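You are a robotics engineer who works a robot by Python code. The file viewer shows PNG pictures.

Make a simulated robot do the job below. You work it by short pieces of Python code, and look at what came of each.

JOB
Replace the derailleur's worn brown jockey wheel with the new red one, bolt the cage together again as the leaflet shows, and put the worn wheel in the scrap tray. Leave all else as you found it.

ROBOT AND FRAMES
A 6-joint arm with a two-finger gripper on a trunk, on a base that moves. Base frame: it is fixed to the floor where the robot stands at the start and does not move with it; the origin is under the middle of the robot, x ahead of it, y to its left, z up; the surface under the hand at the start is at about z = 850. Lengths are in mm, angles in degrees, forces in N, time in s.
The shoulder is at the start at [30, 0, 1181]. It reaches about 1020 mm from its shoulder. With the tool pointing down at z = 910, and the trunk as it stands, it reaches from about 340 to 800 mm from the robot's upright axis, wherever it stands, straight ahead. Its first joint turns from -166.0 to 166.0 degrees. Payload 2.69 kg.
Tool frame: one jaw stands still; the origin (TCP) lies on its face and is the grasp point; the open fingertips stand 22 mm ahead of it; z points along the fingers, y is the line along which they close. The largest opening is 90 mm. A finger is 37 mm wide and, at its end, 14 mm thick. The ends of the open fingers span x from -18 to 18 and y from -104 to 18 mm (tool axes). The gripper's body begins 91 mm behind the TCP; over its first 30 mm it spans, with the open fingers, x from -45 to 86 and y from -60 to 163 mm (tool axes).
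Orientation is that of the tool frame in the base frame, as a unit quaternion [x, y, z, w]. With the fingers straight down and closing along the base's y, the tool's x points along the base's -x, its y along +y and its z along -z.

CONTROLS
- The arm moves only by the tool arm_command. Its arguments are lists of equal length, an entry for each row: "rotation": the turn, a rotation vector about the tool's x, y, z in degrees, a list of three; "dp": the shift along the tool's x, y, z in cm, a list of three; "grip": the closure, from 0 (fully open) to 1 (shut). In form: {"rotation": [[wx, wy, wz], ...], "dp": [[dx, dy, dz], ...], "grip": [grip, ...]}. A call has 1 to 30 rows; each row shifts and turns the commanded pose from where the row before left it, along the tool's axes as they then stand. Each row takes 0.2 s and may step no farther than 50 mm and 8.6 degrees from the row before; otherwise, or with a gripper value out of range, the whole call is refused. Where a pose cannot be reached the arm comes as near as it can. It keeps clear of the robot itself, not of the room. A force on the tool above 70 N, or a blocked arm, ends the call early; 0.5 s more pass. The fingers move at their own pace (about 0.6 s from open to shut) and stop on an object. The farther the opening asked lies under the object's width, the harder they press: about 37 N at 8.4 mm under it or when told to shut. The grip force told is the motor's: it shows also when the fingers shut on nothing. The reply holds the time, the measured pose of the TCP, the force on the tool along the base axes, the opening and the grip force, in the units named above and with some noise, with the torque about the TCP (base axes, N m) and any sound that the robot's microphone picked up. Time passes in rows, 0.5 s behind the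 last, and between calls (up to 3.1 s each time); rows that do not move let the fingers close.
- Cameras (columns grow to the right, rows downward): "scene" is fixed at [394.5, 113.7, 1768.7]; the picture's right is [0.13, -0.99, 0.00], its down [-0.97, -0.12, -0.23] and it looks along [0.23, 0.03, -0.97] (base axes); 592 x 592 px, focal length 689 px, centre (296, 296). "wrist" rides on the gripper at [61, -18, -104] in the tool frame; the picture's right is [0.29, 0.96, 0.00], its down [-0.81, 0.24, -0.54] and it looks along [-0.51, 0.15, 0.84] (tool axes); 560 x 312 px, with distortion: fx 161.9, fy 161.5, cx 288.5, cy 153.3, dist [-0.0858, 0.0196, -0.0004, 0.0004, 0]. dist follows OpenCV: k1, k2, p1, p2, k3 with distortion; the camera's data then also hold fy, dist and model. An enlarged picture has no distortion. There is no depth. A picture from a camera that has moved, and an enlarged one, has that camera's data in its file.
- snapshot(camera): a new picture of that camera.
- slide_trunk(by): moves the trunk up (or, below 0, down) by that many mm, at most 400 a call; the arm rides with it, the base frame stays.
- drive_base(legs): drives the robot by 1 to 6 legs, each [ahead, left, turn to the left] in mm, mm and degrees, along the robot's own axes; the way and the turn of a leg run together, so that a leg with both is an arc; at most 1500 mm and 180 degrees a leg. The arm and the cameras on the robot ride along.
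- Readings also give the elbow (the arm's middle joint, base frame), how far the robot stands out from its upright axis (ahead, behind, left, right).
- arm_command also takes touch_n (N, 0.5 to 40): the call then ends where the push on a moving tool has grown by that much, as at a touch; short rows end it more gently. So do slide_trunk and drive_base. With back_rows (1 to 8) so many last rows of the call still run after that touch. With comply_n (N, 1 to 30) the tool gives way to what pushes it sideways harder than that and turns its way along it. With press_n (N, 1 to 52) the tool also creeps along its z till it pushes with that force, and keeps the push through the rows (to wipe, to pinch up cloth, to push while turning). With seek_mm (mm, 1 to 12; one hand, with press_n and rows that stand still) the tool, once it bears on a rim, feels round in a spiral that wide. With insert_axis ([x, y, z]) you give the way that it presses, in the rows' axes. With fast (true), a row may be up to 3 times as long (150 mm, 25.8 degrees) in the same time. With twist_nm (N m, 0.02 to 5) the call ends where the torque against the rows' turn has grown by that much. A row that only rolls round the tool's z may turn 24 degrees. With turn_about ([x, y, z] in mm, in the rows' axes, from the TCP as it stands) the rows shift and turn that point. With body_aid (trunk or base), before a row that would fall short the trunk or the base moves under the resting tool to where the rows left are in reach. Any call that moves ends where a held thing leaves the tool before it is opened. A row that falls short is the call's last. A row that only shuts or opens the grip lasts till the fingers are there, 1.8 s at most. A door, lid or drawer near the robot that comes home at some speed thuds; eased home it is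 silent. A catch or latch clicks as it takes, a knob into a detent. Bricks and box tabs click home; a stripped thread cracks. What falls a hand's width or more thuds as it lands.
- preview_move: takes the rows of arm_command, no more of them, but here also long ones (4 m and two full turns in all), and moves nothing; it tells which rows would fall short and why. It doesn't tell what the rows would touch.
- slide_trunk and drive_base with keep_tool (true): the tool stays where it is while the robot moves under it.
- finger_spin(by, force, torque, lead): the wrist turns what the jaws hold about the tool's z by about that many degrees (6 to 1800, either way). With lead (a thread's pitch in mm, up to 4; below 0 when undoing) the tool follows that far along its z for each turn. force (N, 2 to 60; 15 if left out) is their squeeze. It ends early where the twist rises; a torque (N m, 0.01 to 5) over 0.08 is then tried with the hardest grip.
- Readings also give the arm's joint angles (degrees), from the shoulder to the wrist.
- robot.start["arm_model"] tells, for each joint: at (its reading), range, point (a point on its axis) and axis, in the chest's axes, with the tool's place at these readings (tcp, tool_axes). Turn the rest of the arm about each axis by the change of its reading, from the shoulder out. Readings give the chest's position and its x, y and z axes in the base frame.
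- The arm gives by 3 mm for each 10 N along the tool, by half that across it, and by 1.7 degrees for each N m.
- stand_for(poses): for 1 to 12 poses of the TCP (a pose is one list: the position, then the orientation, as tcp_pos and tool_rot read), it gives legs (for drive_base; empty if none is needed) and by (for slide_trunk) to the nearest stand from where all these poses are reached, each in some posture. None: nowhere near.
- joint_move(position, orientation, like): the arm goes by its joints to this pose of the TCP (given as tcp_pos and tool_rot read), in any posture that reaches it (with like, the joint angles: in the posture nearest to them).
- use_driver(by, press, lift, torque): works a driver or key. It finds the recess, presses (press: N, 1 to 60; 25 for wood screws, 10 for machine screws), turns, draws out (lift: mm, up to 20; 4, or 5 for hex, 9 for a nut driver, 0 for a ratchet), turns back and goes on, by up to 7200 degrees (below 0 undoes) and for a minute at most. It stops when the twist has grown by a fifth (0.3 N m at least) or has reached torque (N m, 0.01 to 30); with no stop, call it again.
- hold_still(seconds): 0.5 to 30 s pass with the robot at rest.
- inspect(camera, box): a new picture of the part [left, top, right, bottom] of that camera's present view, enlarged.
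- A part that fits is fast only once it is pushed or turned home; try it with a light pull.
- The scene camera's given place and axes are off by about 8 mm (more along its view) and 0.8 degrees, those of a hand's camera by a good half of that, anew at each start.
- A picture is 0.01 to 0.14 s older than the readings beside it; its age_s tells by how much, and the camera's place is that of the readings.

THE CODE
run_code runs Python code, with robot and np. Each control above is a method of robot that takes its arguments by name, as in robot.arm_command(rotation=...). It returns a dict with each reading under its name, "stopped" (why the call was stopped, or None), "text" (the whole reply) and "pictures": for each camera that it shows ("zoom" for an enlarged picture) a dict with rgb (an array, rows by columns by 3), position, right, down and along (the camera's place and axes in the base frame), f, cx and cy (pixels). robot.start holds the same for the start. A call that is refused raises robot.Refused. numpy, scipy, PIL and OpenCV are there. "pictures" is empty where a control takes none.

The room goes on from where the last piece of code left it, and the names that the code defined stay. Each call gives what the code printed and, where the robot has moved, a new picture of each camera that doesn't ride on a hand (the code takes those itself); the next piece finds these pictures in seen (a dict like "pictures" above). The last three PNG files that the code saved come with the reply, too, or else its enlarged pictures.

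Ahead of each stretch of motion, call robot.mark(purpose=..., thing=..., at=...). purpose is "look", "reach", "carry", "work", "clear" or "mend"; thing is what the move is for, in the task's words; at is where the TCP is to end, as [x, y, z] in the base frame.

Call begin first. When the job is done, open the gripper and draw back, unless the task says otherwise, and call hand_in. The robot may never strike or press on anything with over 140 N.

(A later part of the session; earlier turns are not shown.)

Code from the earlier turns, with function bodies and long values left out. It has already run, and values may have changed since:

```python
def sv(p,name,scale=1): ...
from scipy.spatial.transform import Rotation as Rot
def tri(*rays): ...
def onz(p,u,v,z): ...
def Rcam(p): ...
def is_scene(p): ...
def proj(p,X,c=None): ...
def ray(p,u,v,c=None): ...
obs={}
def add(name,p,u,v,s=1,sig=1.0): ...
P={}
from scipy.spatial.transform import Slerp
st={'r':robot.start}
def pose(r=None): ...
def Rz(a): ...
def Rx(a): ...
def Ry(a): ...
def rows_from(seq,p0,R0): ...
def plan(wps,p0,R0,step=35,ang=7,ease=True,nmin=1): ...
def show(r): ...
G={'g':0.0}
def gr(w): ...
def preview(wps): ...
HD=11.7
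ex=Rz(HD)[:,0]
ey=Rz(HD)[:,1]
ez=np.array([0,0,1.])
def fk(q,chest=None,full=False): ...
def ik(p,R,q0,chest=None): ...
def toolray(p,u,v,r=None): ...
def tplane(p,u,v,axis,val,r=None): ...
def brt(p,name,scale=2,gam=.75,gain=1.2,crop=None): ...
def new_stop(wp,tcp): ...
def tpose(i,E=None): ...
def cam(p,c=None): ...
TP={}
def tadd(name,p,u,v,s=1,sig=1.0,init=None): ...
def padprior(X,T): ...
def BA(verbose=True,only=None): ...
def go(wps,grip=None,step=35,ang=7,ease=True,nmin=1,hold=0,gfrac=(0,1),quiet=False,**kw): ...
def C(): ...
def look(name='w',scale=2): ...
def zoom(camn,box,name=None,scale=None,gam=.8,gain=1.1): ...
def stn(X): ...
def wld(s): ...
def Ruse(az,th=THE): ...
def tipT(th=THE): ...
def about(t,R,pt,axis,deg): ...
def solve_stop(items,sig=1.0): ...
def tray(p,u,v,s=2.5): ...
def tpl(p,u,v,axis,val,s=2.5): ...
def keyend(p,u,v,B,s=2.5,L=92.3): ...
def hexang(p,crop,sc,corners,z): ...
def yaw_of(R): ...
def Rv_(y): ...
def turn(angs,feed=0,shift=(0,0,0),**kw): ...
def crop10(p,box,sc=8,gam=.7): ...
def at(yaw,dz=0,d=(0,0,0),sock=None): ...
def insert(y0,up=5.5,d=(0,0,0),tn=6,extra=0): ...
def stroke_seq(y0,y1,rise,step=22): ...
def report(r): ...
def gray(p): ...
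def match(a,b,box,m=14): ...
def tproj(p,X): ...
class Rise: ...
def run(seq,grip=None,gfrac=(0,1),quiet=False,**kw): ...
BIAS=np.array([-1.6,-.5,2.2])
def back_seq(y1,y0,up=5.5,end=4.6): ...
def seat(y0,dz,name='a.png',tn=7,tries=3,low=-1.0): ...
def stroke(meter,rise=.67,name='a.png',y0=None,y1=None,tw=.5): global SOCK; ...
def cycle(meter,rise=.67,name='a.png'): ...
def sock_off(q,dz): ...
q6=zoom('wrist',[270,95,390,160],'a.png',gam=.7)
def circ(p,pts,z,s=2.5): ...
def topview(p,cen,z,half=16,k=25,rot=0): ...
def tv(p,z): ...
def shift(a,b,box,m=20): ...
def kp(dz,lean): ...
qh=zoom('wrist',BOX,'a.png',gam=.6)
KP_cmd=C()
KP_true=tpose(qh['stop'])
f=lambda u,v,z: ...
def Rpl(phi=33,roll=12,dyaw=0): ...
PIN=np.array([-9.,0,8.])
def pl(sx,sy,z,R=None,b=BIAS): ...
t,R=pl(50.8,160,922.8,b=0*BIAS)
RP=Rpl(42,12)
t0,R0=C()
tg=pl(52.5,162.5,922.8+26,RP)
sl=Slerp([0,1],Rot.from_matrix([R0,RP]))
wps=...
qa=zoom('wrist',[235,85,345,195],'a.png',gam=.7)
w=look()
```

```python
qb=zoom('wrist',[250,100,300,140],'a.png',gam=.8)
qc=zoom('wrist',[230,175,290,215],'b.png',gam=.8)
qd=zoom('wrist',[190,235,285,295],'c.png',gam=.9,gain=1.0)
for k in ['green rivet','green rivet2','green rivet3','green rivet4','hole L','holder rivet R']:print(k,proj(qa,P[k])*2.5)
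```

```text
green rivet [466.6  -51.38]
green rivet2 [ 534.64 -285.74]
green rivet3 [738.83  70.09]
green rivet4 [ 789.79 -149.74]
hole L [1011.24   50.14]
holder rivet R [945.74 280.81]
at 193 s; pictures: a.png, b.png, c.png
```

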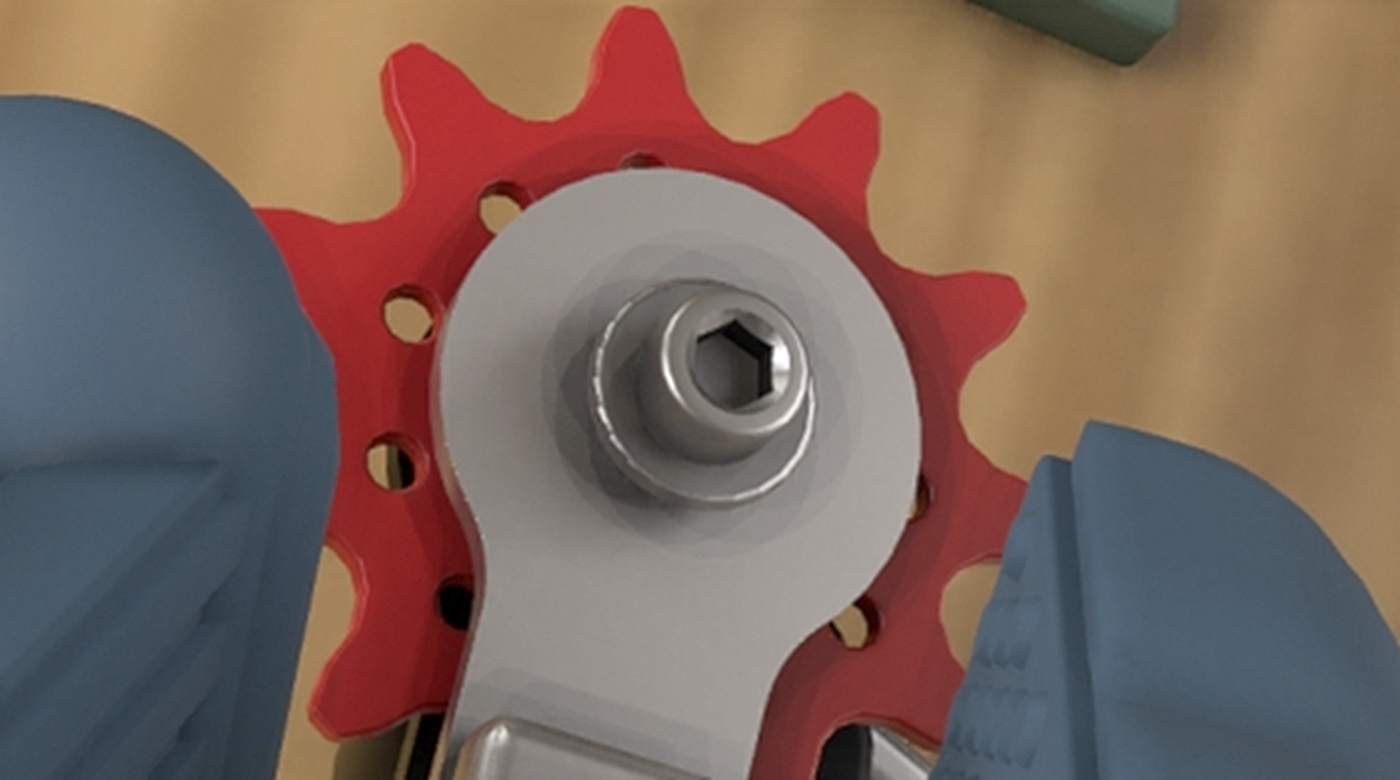

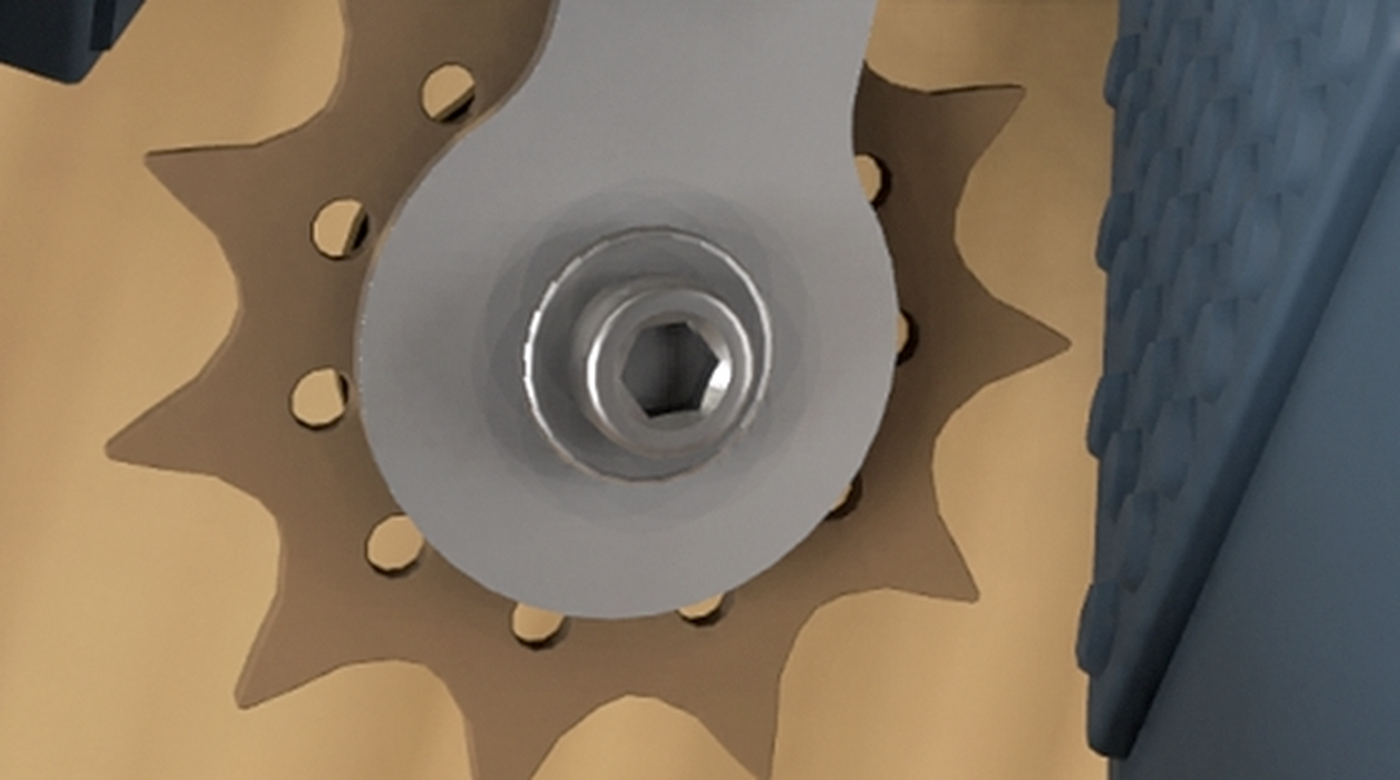

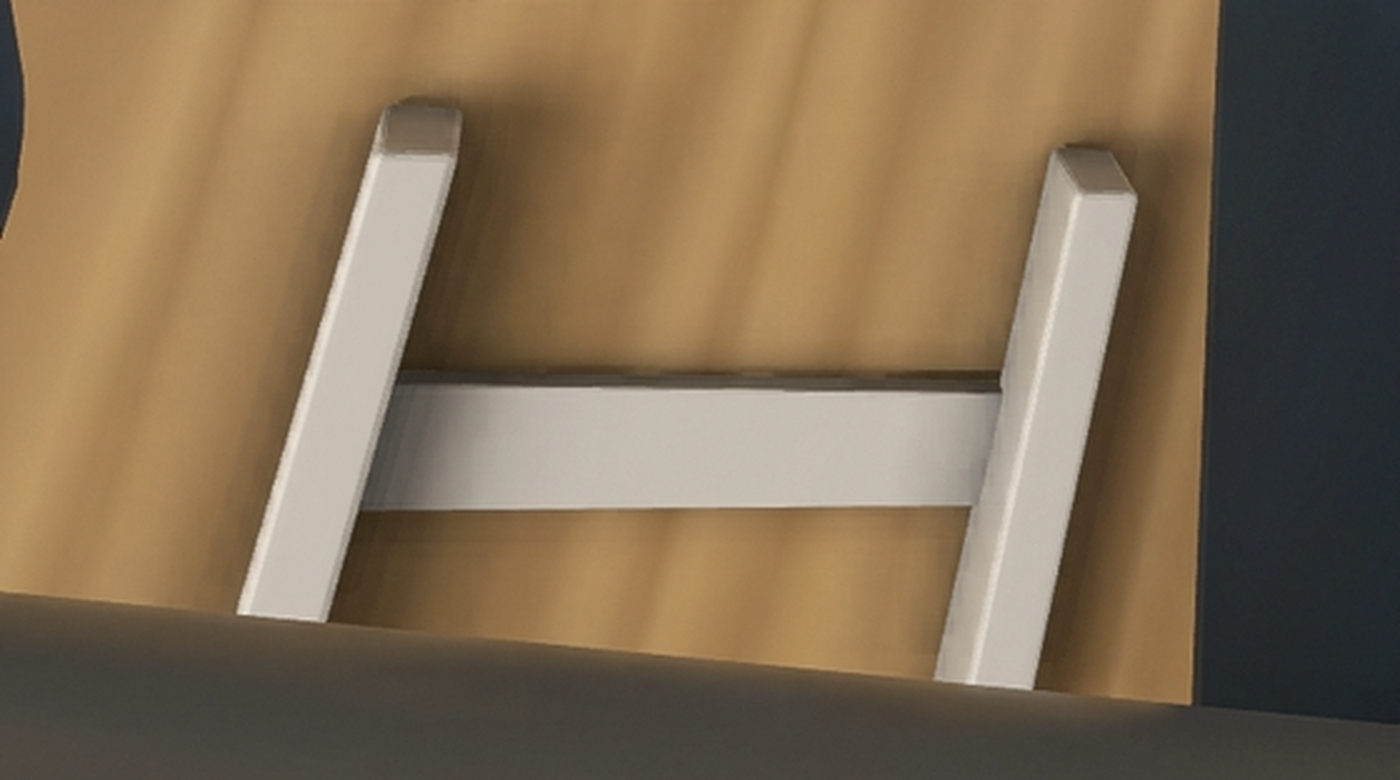

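```python
solve_stop([('green rivet3',qa,741,70,2.5),('hole L',qa,1013,50,2.5),('holder rivet R',qa,947,281,2.5)])
s3=lambda c,z:np.r_[stn([c[0],c[1],z]),c[2:]]
cL=circ(qb,[(440,390),(470,270),(540,200),(660,168),(800,215),(890,310),(921,430),(890,560)],919.5)
cR=circ(qc,[(361,370),(380,260),(400,500),(500,590),(610,618),(750,580),(860,460),(898,330)],919.5)
print('plate L',s3(cL,919.5),'R',s3(cR,919.5))
print('flange L',s3(circ(qb,[(593,385),(615,320),(690,280),(815,405),(720,503),(630,465),(790,468)],923.7),923.7),'head',s3(circ(qb,[(691,360),(735,307),(789,365),(740,412)],928.8),928.8))
print('flange R',s3(circ(qc,[(526,360),(655,227),(772,340),(645,480),(565,268),(740,265),(555,437)],923.7),923.7),'head',s3(circ(qc,[(616,375),(672,315),(728,370),(670,424)],928.8),928.8))
f=lambda p,u,v,z:stn(onz(p,u/2.5,v/2.5,z))
for nm,u,v,z in (('near bar top',371,153,862.5),('near bar top',457,155,862.5),('near bar lo',238,612,862.5),('near bar lo',328,620,862.5),('near foot',385,107,850),('near foot',462,110,850),('far top',1073,194,862.5),('far top',1137,196,862.5),('far foot',1052,150,850),('far foot',1110,151,850),('strip',700,388,853),('strip',700,507,853)):print(nm,f(qd,u,v,z))
t,R=tpose(qa['stop']);print('PIN',stn(t+R@PIN),'rot err',np.degrees(Rot.from_matrix(R@RP.T).as_rotvec()), 'y axis',Rz(-HD)@R[:,1])
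for u,v in ((350,610),(607,670),(458,377),(625,428),(690,378)):print('tooth',f(qa,u,v,912))
print('link',f(qa,600,492,890),f(qa,640,530,890))
for k in ('far bar top corner R front','near bar top corner L front'):print(k,[(is_scene(p),u,v) for p,u,v,_ in obs[k]])
sc=robot.inspect(camera='scene',box=[370,275,460,365])['pictures']['zoom']
```

```text
stop 77 e [-0.25 -0.1  -0.15 -0.01  0.01  0.01] res [-0.2  0.  -0.1  0.   0.1 -0.1]
plate L [ 44.06 199.5  919.5   13.56   0.06] R [ 44.03 125.36 919.5   13.44   0.07]
flange L [ 43.72 199.32 923.7    6.01   0.07] head [ 43.89 199.56 928.8    2.7    0.05]
flange R [ 43.85 125.27 923.7    6.     0.06] head [ 43.88 125.16 928.8    2.6    0.07]
near bar top [ 14.61  48.62 862.5 ]
near bar top [ 22.72  48.89 862.5 ]
near bar lo [ 14.69   7.13 862.5 ]
near bar lo [ 22.96   6.22 862.5 ]
near foot [ 14.99  47.93 850.  ]
near foot [ 22.74  48.12 850.  ]
far top [ 89.9   48.45 862.5 ]
far top [ 97.8   48.61 862.5 ]
far foot [ 90.72  47.92 850.  ]
far foot [ 98.21  48.23 850.  ]
strip [ 55.13  22.46 853.  ]
strip [ 58.39  10.5  853.  ]
PIN [ 51.16 162.59 949.5 ] rot err [0.48 0.9  0.49] y axis [0.98 0.01 0.19]
tooth [ 24.84 141.87 912.  ]
tooth [ 63.53 141.7  912.  ]
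tooth [ 30.86 178.28 912.  ]
tooth [ 57.55 178.4  912.  ]
tooth [ 66.16 189.41 912.  ]
link [ 62.35 171.46 890.  ] [ 71.04 166.92 890.  ]
far bar top corner R front [(np.True_, 408.0, 105.0), (np.False_, 165.5, 250.5), (np.False_, 161.0, 276.0)]
near bar top corner L front [(np.True_, 167.0, 443.0), (np.False_, 358.0, 86.5), (np.False_, 355.5, 105.0), (np.False_, 489.1666666666667, 90.83333333333334), (np.False_, 438.8, 52.4), (np.False_, 433.2, 50.0)]
at 193 s; pictures: 302_zoom.png
```

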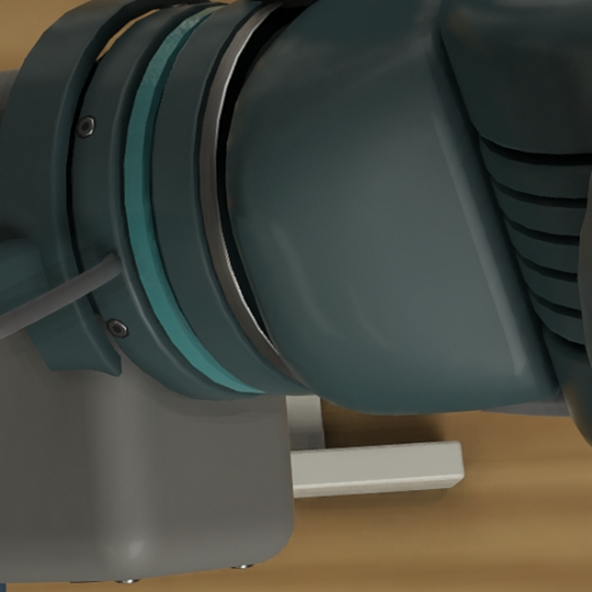

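```python
def sync(p):
    """take the camera-derived pose as the truth for rotation, and return true-minus-command offset"""
    t,R=tpose(p['stop']);t0,R0=C();st['cmd']=(t0,R);return t-t0
BP=sync(qa);print(BP)
r=go([pl(52.2,162.5,935,RP,BP),pl(52.0,162.5,925,RP,BP)],step=6,touch_n=4,grip=gr(24))
qa2=zoom('wrist',[235,100,345,210],'a.png',gam=.7)
for k in ['green rivet3','hole L','holder rivet R']:print(k,proj(qa2,P[k])*2.5)
```

```text
[-2.76 -0.8   2.95]
t 195.2 pos [586.5, 125.9, 935.5] rot [0.557, 0.743, 0.303, -0.215] F [0.7, -0.2, 0.6] M [0.0, 0.02, 0.05] w 24.8 gf 0.0 q [4.1, 48.9, 0.0, 101.7, 61.0, 52.0, 20.4] stop None
  > joints allow a turn about the tool's z of: [150.0, -190.0]
  meas-cmd [-2.18 -0.32  1.74] [ 0.24 -0.12 -0.08]
green rivet3 [ 781.69 -106.64]
hole L [1073.4  -122.36]
holder rivet R [1001.93  129.76]
at 195 s; pictures: scene, a.png
```

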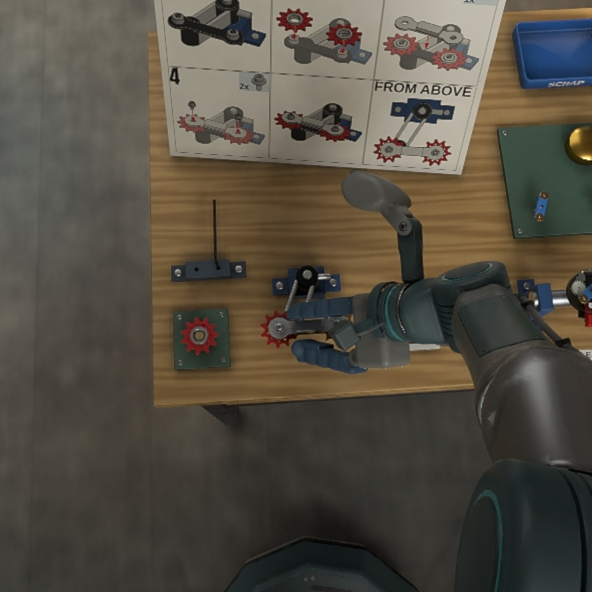

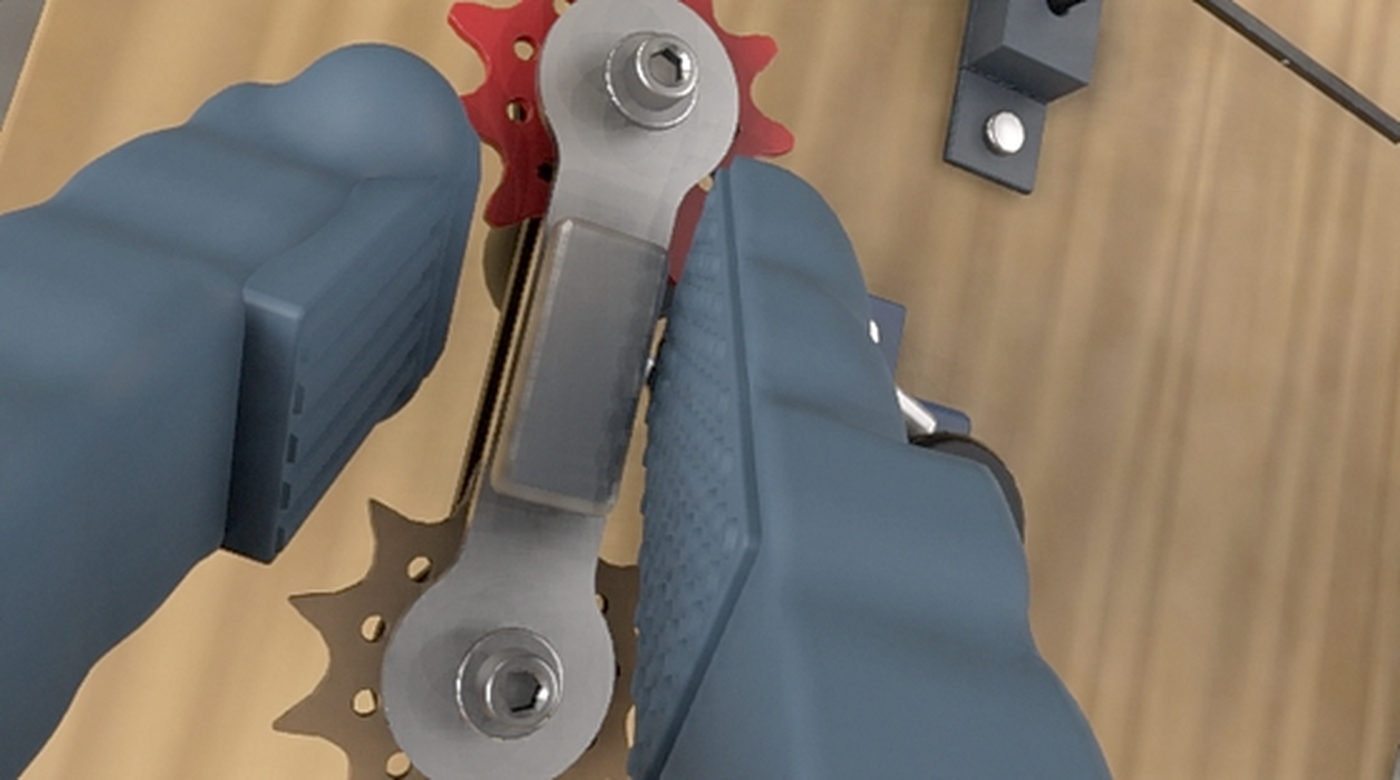

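```python
P['hL']=wld([43.89,199.56,928.8]);P['hR']=wld([43.88,125.16,928.8]);P['t1']=wld([24.84,141.87,912])
solve_stop([('hL',qa2,670,63,2.5),('hR',qa2,522,690,2.5),('holder rivet R',qa2,1005,133,2.5),('t1',qa2,371,500,2.5)])
t,R=tpose(qa2['stop']);print('PIN',stn(t+R@PIN),'corner',stn(t+R@[-18.5,0,22]),'rot err',np.degrees(Rot.from_matrix(R@RP.T).as_rotvec()))
print('plate edge in tool',R.T@(wld([52.05,162,919.5])-t),R.T@(wld([36.05,159,918.5])-t))
# pad surface: fixed jaw's pad edge points
print(TP)
```

```text
stop 78 e [-0.78  0.61 -0.46 -0.    0.01 -0.01] res [-0.1  0.7  0.7 -0.1  0.   0.1 -1.  -1. ]
PIN [ 51.56 161.88 925.19] corner [ 55.07 164.26 908.81] rot err [ 0.27 -0.05  0.08]
plate edge in tool [-12.72  -0.71  12.28] [-13.34 -16.57   8.5 ]
{'fix screw': array([  9.63,  22.03, -85.92]), 'hinge screw': array([  15.  ,   88.96, -165.75]), 'fix step': array([ 17.51,  21.76, -33.21]), 'mp1': array([ 11.9 , -21.47,   1.97]), 'mp2': array([ 12.31, -19.94,   1.18]), 'pad nr': array([ 15.64,   1.76, -46.33]), 'pad fr': array([-15.59,   1.77, -46.15]), 'pad nf': array([15.35,  1.66, 19.29]), 'pad ff': array([-15.35,   1.66,  19.29]), 'ktip': array([55.85, -0.48,  3.76]), 'kbend': array([-36.52,  -0.37,   4.33])}
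at 195 s; pictures: none, as the robot has not moved
```

```python
t0,R0=C();t1=t0-R0[:,1]*.7
run([(t0-R0[:,1]*.35,R0),(t1,R0)],grip=gr(18),quiet=True) if False else None
rot,dp=rows_from([(t0-R0[:,1]*.4,R0)]+[(t1,R0)]*6,t0,R0)
r=robot.arm_command(rotation=rot,dp=dp,grip=[gr(w) for w in (20,17,14,11,9,9,9)]);st['r']=r;st['cmd']=(t1,R0);G['g']=gr(9);show(r)
qa3=zoom('wrist',[235,100,345,210],'a.png',gam=.7)
```

```text
t 196.9 pos [586.1, 124.5, 936.7] rot [0.558, 0.742, 0.301, -0.218] F [-3.7, -0.2, 0.7] M [-0.06, 0.04, -0.1] w 15.0 gf 23.7 q [4.1, 49.0, 0.0, 101.7, 60.8, 52.1, 21.0] stop None
  > mean force: [-1.61, -0.26, 0.72] | joints allow a turn about the tool's z of: [150.0, -190.0]
at 197 s; pictures: scene, a.png
```

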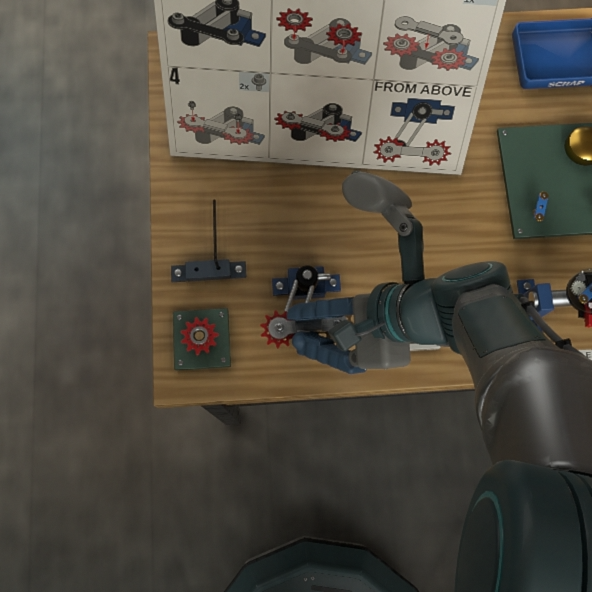

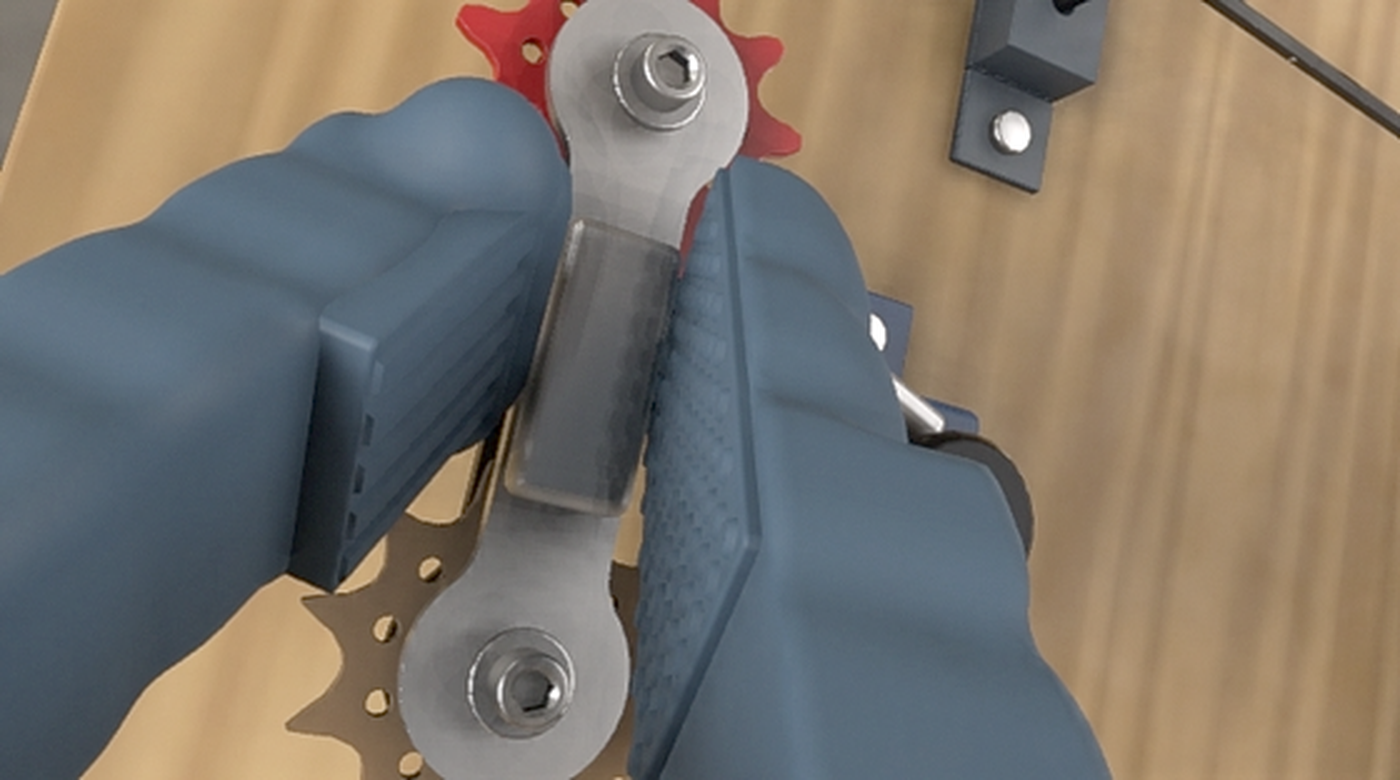

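```python
robot.mark(purpose='carry',thing='outer cage plate with its two loose bolts: lift off',at=(C()[0]+ez*22).tolist())
t0,R0=C();pL=wld([44,199.4,919])-BP
t1,R1=about(t0-ex*.5,R0,pL,ez,-.35)
r=run([(t1,R1),(t1+ez*1,R1),(t1+ez*2.2,R1),(t1+ez*3.2,R1)],touch_n=6,grip=gr(7.5))
qa4=zoom('wrist',[235,100,345,210],'a.png',gam=.7)
```

```text
t 198.4 pos [585.4, 123.8, 939.5] rot [0.558, 0.742, 0.303, -0.216] F [0.0, -0.5, -0.1] M [0.03, 0.01, 0.0] w 14.1 gf 36.7 q [4.2, 48.4, 0.0, 102.1, 61.1, 52.0, 20.6] stop None
  > joints allow a turn about the tool's z of: [150.0, -190.0]
  meas-cmd [-1.91 -2.11  2.69] [0.31 0.03 0.16]
at 199 s; pictures: scene, a.png
```

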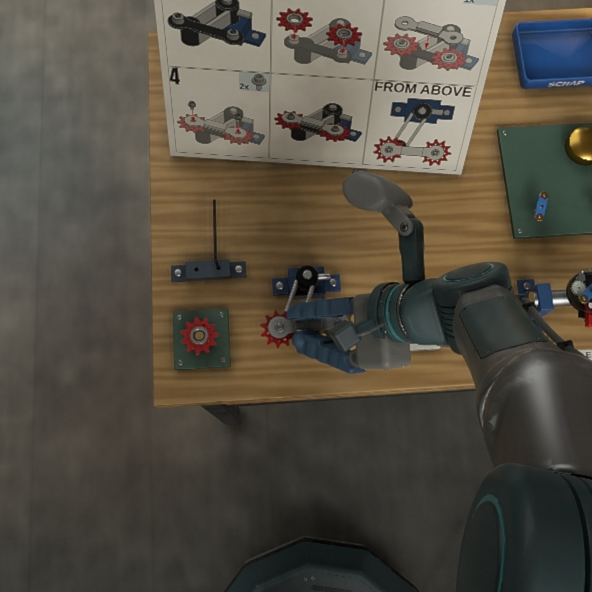

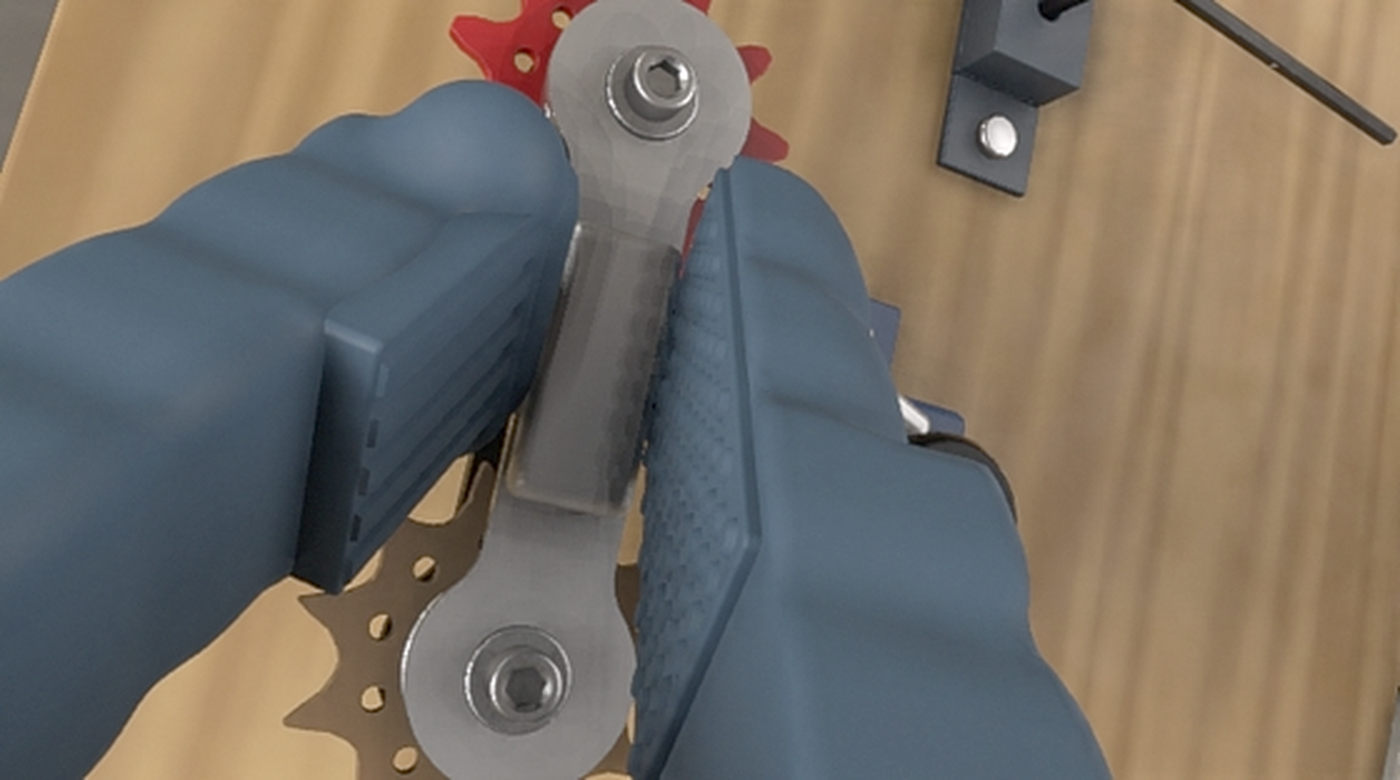

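```python
qe=zoom('wrist',[268,93,313,138],'a.png',gam=.8)
qf=zoom('wrist',[245,160,295,215],'b.png',gam=.8)
brt(qa3,'c.png',6,.7,1.1,crop=(150,160,340,312))
```

```text
at 199 s; pictures: a.png, b.png, c.png
```

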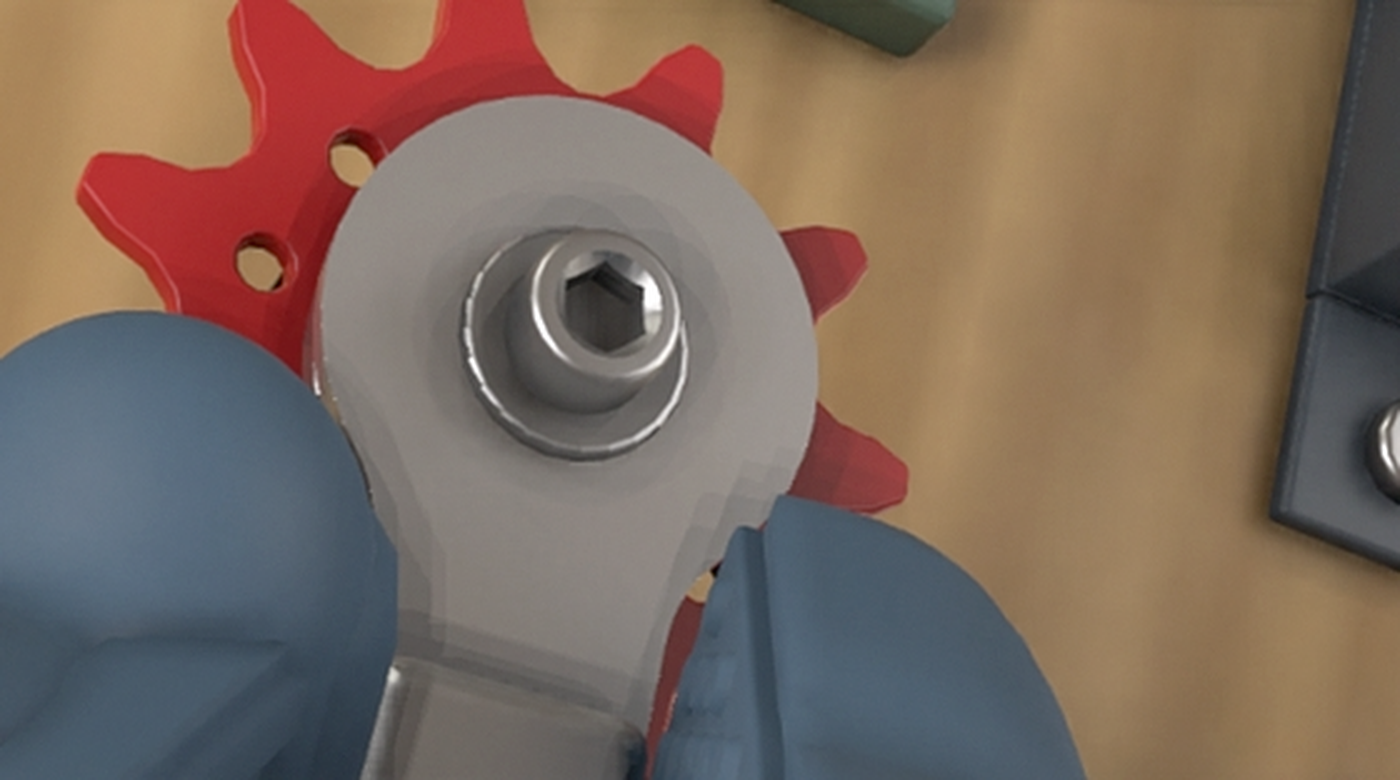

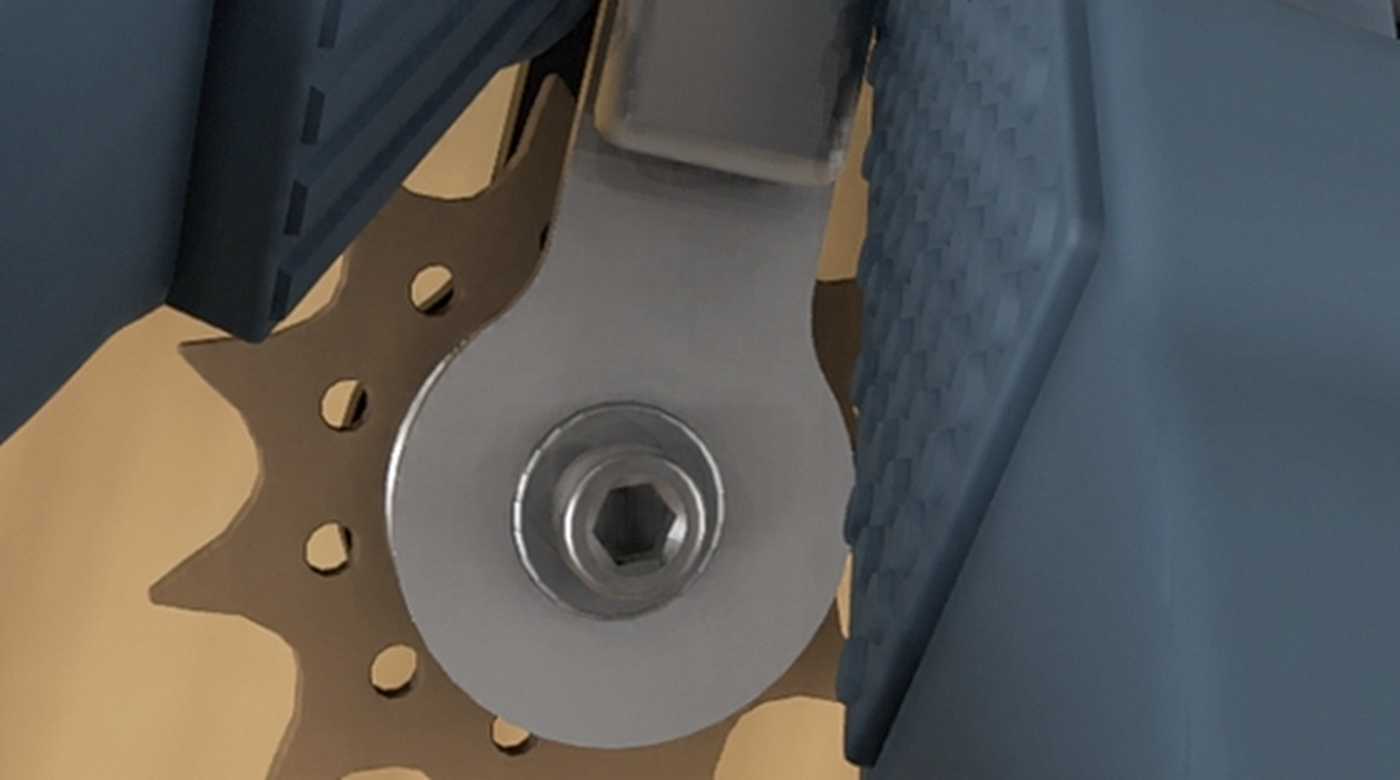

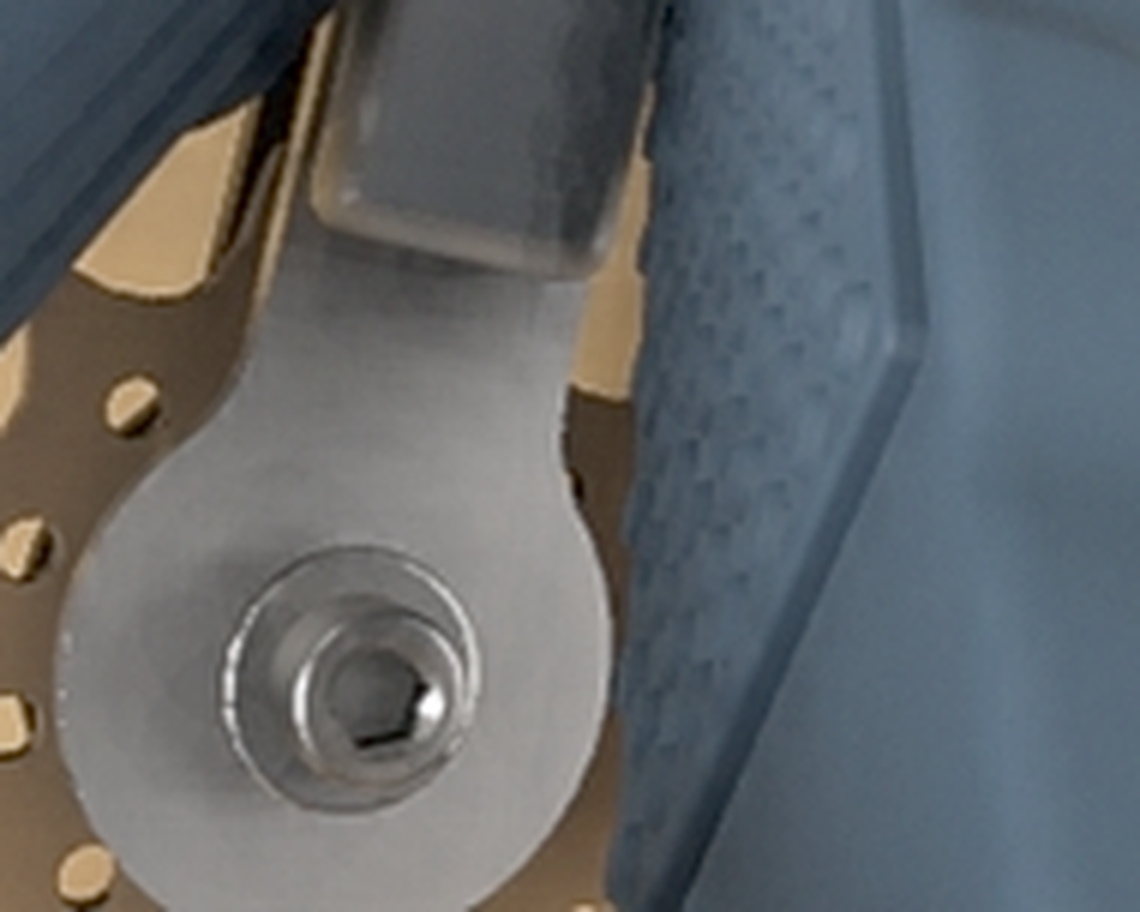

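```python
P['rh1']=onz(qb,410/2.5,314/2.5,912);P['rt1']=onz(qb,1022/2.5,298/2.5,912);P['bh1']=onz(qc,339/2.5,229/2.5,912);P['bh2']=onz(qc,319/2.5,398/2.5,912);P['bt2']=onz(qc,108/2.5,450/2.5,912)
solve_stop([('holder rivet R',qa4,998,136,2.5),('rh1',qe,261,264,2.5),('bh1',qf,344,405,2.5),('bh2',qf,328,548,2.5),('bt2',qf,150,597,2.5)])
t,R=tpose(qa4['stop']);print('PIN',stn(t+R@PIN))
zt=923.0
print('plate L',s3(circ(qe,[(321,320),(345,215),(420,135),(540,96),(660,122),(770,220),(818,370),(795,480)],zt),zt))
print('plate R',s3(circ(qf,[(393,510),(415,410),(415,620),(500,715),(620,748),(750,702),(830,605),(850,440)],zt),zt))
print('flange L',s3(circ(qe,[(463,330),(490,262),(560,228),(689,350),(590,460),(500,420),(660,428)],zt+1),zt+1),'head',s3(circ(qe,[(559,297),(604,249),(662,305),(612,352)],zt+6.1),zt+6.1))
print('flange R',s3(circ(qf,[(513,510),(622,401),(724,500),(615,618),(548,435),(695,432),(540,582)],zt+1),zt+1),'head',s3(circ(qf,[(587,523),(636,475),(682,520),(633,570)],zt+6.1),zt+6.1))
print('now rib',f(qf,597,120,zt+4.5),f(qf,850,120,zt+4.5),'plate',f(qf,572,190,zt),f(qf,828,210,zt))
solve_stop([('holder rivet R',qa3,1012,132,2.5),('rh1',qa3,532,52,2.5),('bh1',qa3,385,628,2.5),('bh2',qa3,377,701,2.5),('bt2',qa3,287,726,2.5)])
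g=lambda u,v,z:stn(onz(qa3,150+u/6,160+v/6,z))
print('before rib',g(312,190,924),g(618,200,924),'plate',g(272,300,919.5),g(582,310,919.5))
print(f(qa2,494,480,924),f(qa2,622,485,924),f(qa2,473,530,919.5),f(qa2,603,530,919.5))
```

```text
Traceback (most recent call last):
  File "code43", line 9, in f
    r+=list((proj(p,X,{**cal,'E':E})-[u/s,v/s])/sig)
             ~~~~^^^^^^^^^^^^^^^^^^^
  File "code7", line 12, in proj
    o,R=cam(p,c);q=(np.asarray(X,float)-o)@R
        ~~~^^^^^
  File "code21", line 17, in cam
    t,Rt=tpose(p['stop'],c.get('E'));o,R,d=t+Rt@MP,Rt@MR,c['w']
         ~~~~~^^^^^^^^^^^^^^^^^^^^^^
  File "code21", line 11, in tpose
    s=stops[i];e=s['e'] if E is None else E[i]
                                          ~^^^
KeyError: 81
at 199 s; pictures: none, as the robot has not moved
```

```python
print(qa4['stop'],qe['stop'],qf['stop'],qa4['position'],qe['position'])
solve_stop([('rh1',qe,261,264,2.5),('bh1',qf,344,405,2.5),('bh2',qf,328,548,2.5),('bt2',qf,150,597,2.5)])
t,R=tpose(qe['stop']);print('PIN',stn(t+R@PIN))
zt=923.0
print('plate L',s3(circ(qe,[(321,320),(345,215),(420,135),(540,96),(660,122),(770,220),(818,370),(795,480)],zt),zt))
print('plate R',s3(circ(qf,[(393,510),(415,410),(415,620),(500,715),(620,748),(750,702),(830,605),(850,440)],zt),zt))
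print('flange L',s3(circ(qe,[(463,330),(490,262),(560,228),(689,350),(590,460),(500,420),(660,428)],zt+1),zt+1),'head',s3(circ(qe,[(559,297),(604,249),(662,305),(612,352)],zt+6.1),zt+6.1))
print('flange R',s3(circ(qf,[(513,510),(622,401),(724,500),(615,618),(548,435),(695,432),(540,582)],zt+1),zt+1),'head',s3(circ(qf,[(587,523),(636,475),(682,520),(633,570)],zt+6.1),zt+6.1))
f=lambda p,u,v,z:stn(onz(p,u/2.5,v/2.5,z))
print('now rib',f(qf,597,120,zt+4.5),f(qf,850,120,zt+4.5),'plate',f(qf,572,190,zt),f(qf,828,210,zt))
solve_stop([('holder rivet R',qa3,1012,132,2.5),('rh1',qa3,532,52,2.5),('bh1',qa3,385,628,2.5),('bh2',qa3,377,701,2.5),('bt2',qa3,287,726,2.5)])
g=lambda u,v,z:stn(onz(qa3,150+u/6,160+v/6,z))
print('before rib',g(312,190,924),g(618,200,924),'plate',g(272,300,919.5),g(582,310,919.5))
print(f(qa2,494,480,924),f(qa2,622,485,924),f(qa2,473,530,919.5),f(qa2,603,530,919.5))
```

```text
80 81 81 [ 548.7   90.9 1052. ] [ 548.8   90.9 1052. ]
stop 81 e [-0.65  0.34 -0.31  0.01  0.   -0.01] res [ 0.  -0.  -0.5  0.2 -0.1  0.1  0.5 -0.3]
PIN [ 50.58 161.92 928.18]
plate L [ 44.77 199.23 923.    13.8    0.2 ]
plate R [ 45.23 125.86 923.    13.87   0.15]
flange L [ 44.23 199.05 924.     6.18   0.1 ] head [ 43.92 199.53 929.1    2.72   0.07]
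flange R [ 44.19 125.45 924.     6.12   0.09] head [ 43.68 125.4  929.1    2.65   0.06]
now rib [ 36.69 146.65 927.5 ] [ 51.62 150.05 927.5 ] plate [ 37.3  142.61 923.  ] [ 53.09 144.77 923.  ]
stop 79 e [-0.48  0.15 -0.1   0.   -0.   -0.04] res [ 0.1  0.4  0.2 -0.1 -0.2  0.  -0.1 -0.  -0.2 -0.3]
before rib [ 36.39 146.93 924.  ] [ 51.51 149.93 924.  ] plate [ 36.78 141.57 919.5 ] [ 52.47 144.44 919.5 ]
[ 36.27 146.65 924.  ] [ 51.38 149.59 924.  ] [ 36.31 140.73 919.5 ] [ 51.84 144.1  919.5 ]
at 199 s; pictures: none, as the robot has not moved
```

```python
t,R=tpose(qe['stop']);t0,R0=C();BP=t-t0;print(BP)
axp=wld([45.2,162,922])-BP
seq=[]
for fr in (.2,.5,.8,1):
    a,b=about(t0,R0,axp,ey,10.3*fr);seq.append((a-ex*1.0*fr+ez*.5*fr,b))
r=run(seq,touch_n=6)
qe=zoom('wrist',[268,93,313,138],'a.png',gam=.8)
qf=zoom('wrist',[245,160,295,215],'b.png',gam=.8)
print(qe['stop'],qf['stop'])
```

```text
[-2.68 -1.41  3.08]
t 199.9 pos [586.1, 124.6, 937.5] rot [0.586, 0.726, 0.238, -0.269] F [0.4, 0.5, 0.0] M [-0.01, 0.01, -0.03] w 14.1 gf 22.9 q [3.2, 50.8, 0.0, 95.5, 50.9, 57.6, 37.0] stop None
  > joints allow a turn about the tool's z of: [130.0, -210.0]
  meas-cmd [-3.32 -1.75  0.99] [ 0.15 -0.01  0.16]
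82 82
at 200 s; pictures: scene, a.png, b.png
```

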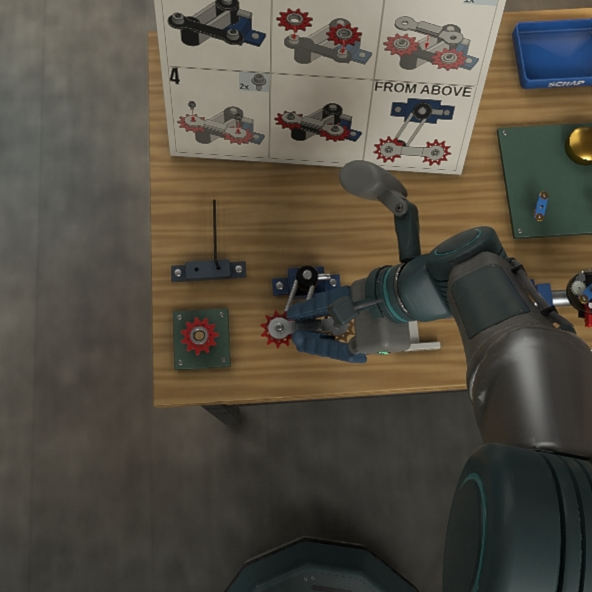

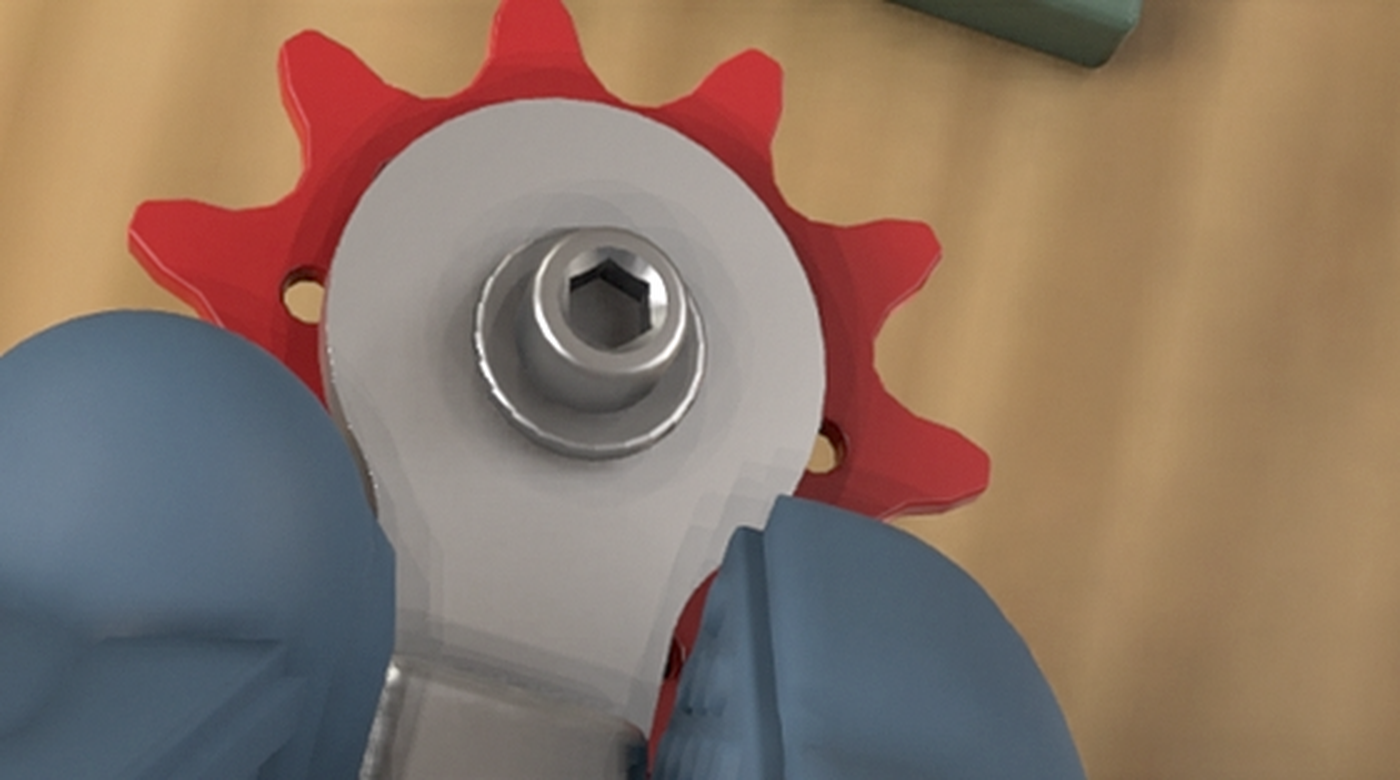

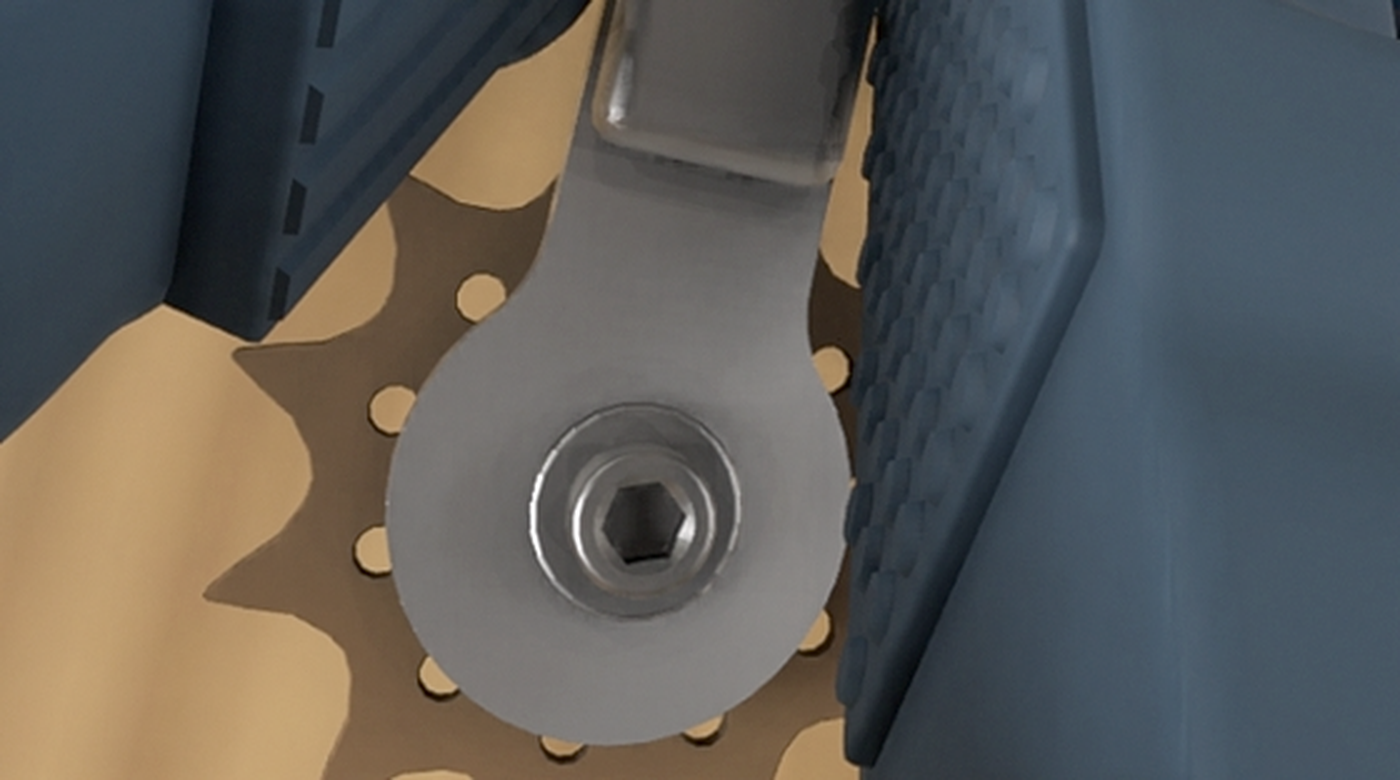

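```python
solve_stop([('rt1',qe,936,243,2.5),('bh1',qf,393,410,2.5),('bh2',qf,379,549,2.5),('bt2',qf,205,595,2.5)])
t,R=tpose(qe['stop']);print('PIN',stn(t+R@PIN),'y axis',Rz(-HD)@R[:,1])
def platefit(zt):
    a=s3(circ(qe,[(327,320),(348,215),(425,135),(550,98),(670,124),(778,222),(826,370),(802,480)],zt),zt)
    b=s3(circ(qf,[(389,510),(411,410),(411,620),(496,712),(614,745),(745,699),(825,602),(846,440)],zt),zt)
    print('plate L',a,'R',b,'spacing',a[1]-b[1])
    print('flange L',s3(circ(qe,[(476,330),(505,260),(575,227),(706,350),(600,458),(513,420),(675,425)],zt+1),zt+1),'head',s3(circ(qe,[(562,293),(607,246),(667,301),(616,349)],zt+6.1),zt+6.1))
    print('flange R',s3(circ(qf,[(530,510),(640,402),(741,500),(633,618),(566,435),(712,432),(558,582)],zt+1),zt+1),'head',s3(circ(qf,[(596,523),(646,473),(692,520),(643,568)],zt+6.1),zt+6.1))
    print('rib',f(qf,594,120,zt+4.5),f(qf,848,120,zt+4.5),'plate',f(qf,565,190,zt),f(qf,823,210,zt))
platefit(922.3)
```

```text
stop 82 e [ 0.33 -0.3  -0.2   0.01 -0.01 -0.03] res [ 0.2  0.1 -0.4  0.1 -0.4  0.7  0.6 -0.9]
PIN [ 50.27 161.87 926.32] y axis [ 1.   -0.    0.03]
plate L [ 43.51 199.55 922.3   13.43   0.14] R [ 43.52 125.61 922.3   13.41   0.07] spacing 73.93952777149235
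flange L [ 43.96 199.35 923.3    6.15   0.07] head [ 44.04 199.71 928.4    2.7    0.  ]
flange R [ 44.22 125.52 923.3    6.04   0.06] head [ 44.17 125.53 928.4    2.62   0.04]
rib [ 36.41 146.63 926.8 ] [ 50.84 149.87 926.8 ] plate [ 35.94 142.49 922.3 ] [ 51.26 144.59 922.3 ]
at 200 s; pictures: none, as the robot has not moved
```

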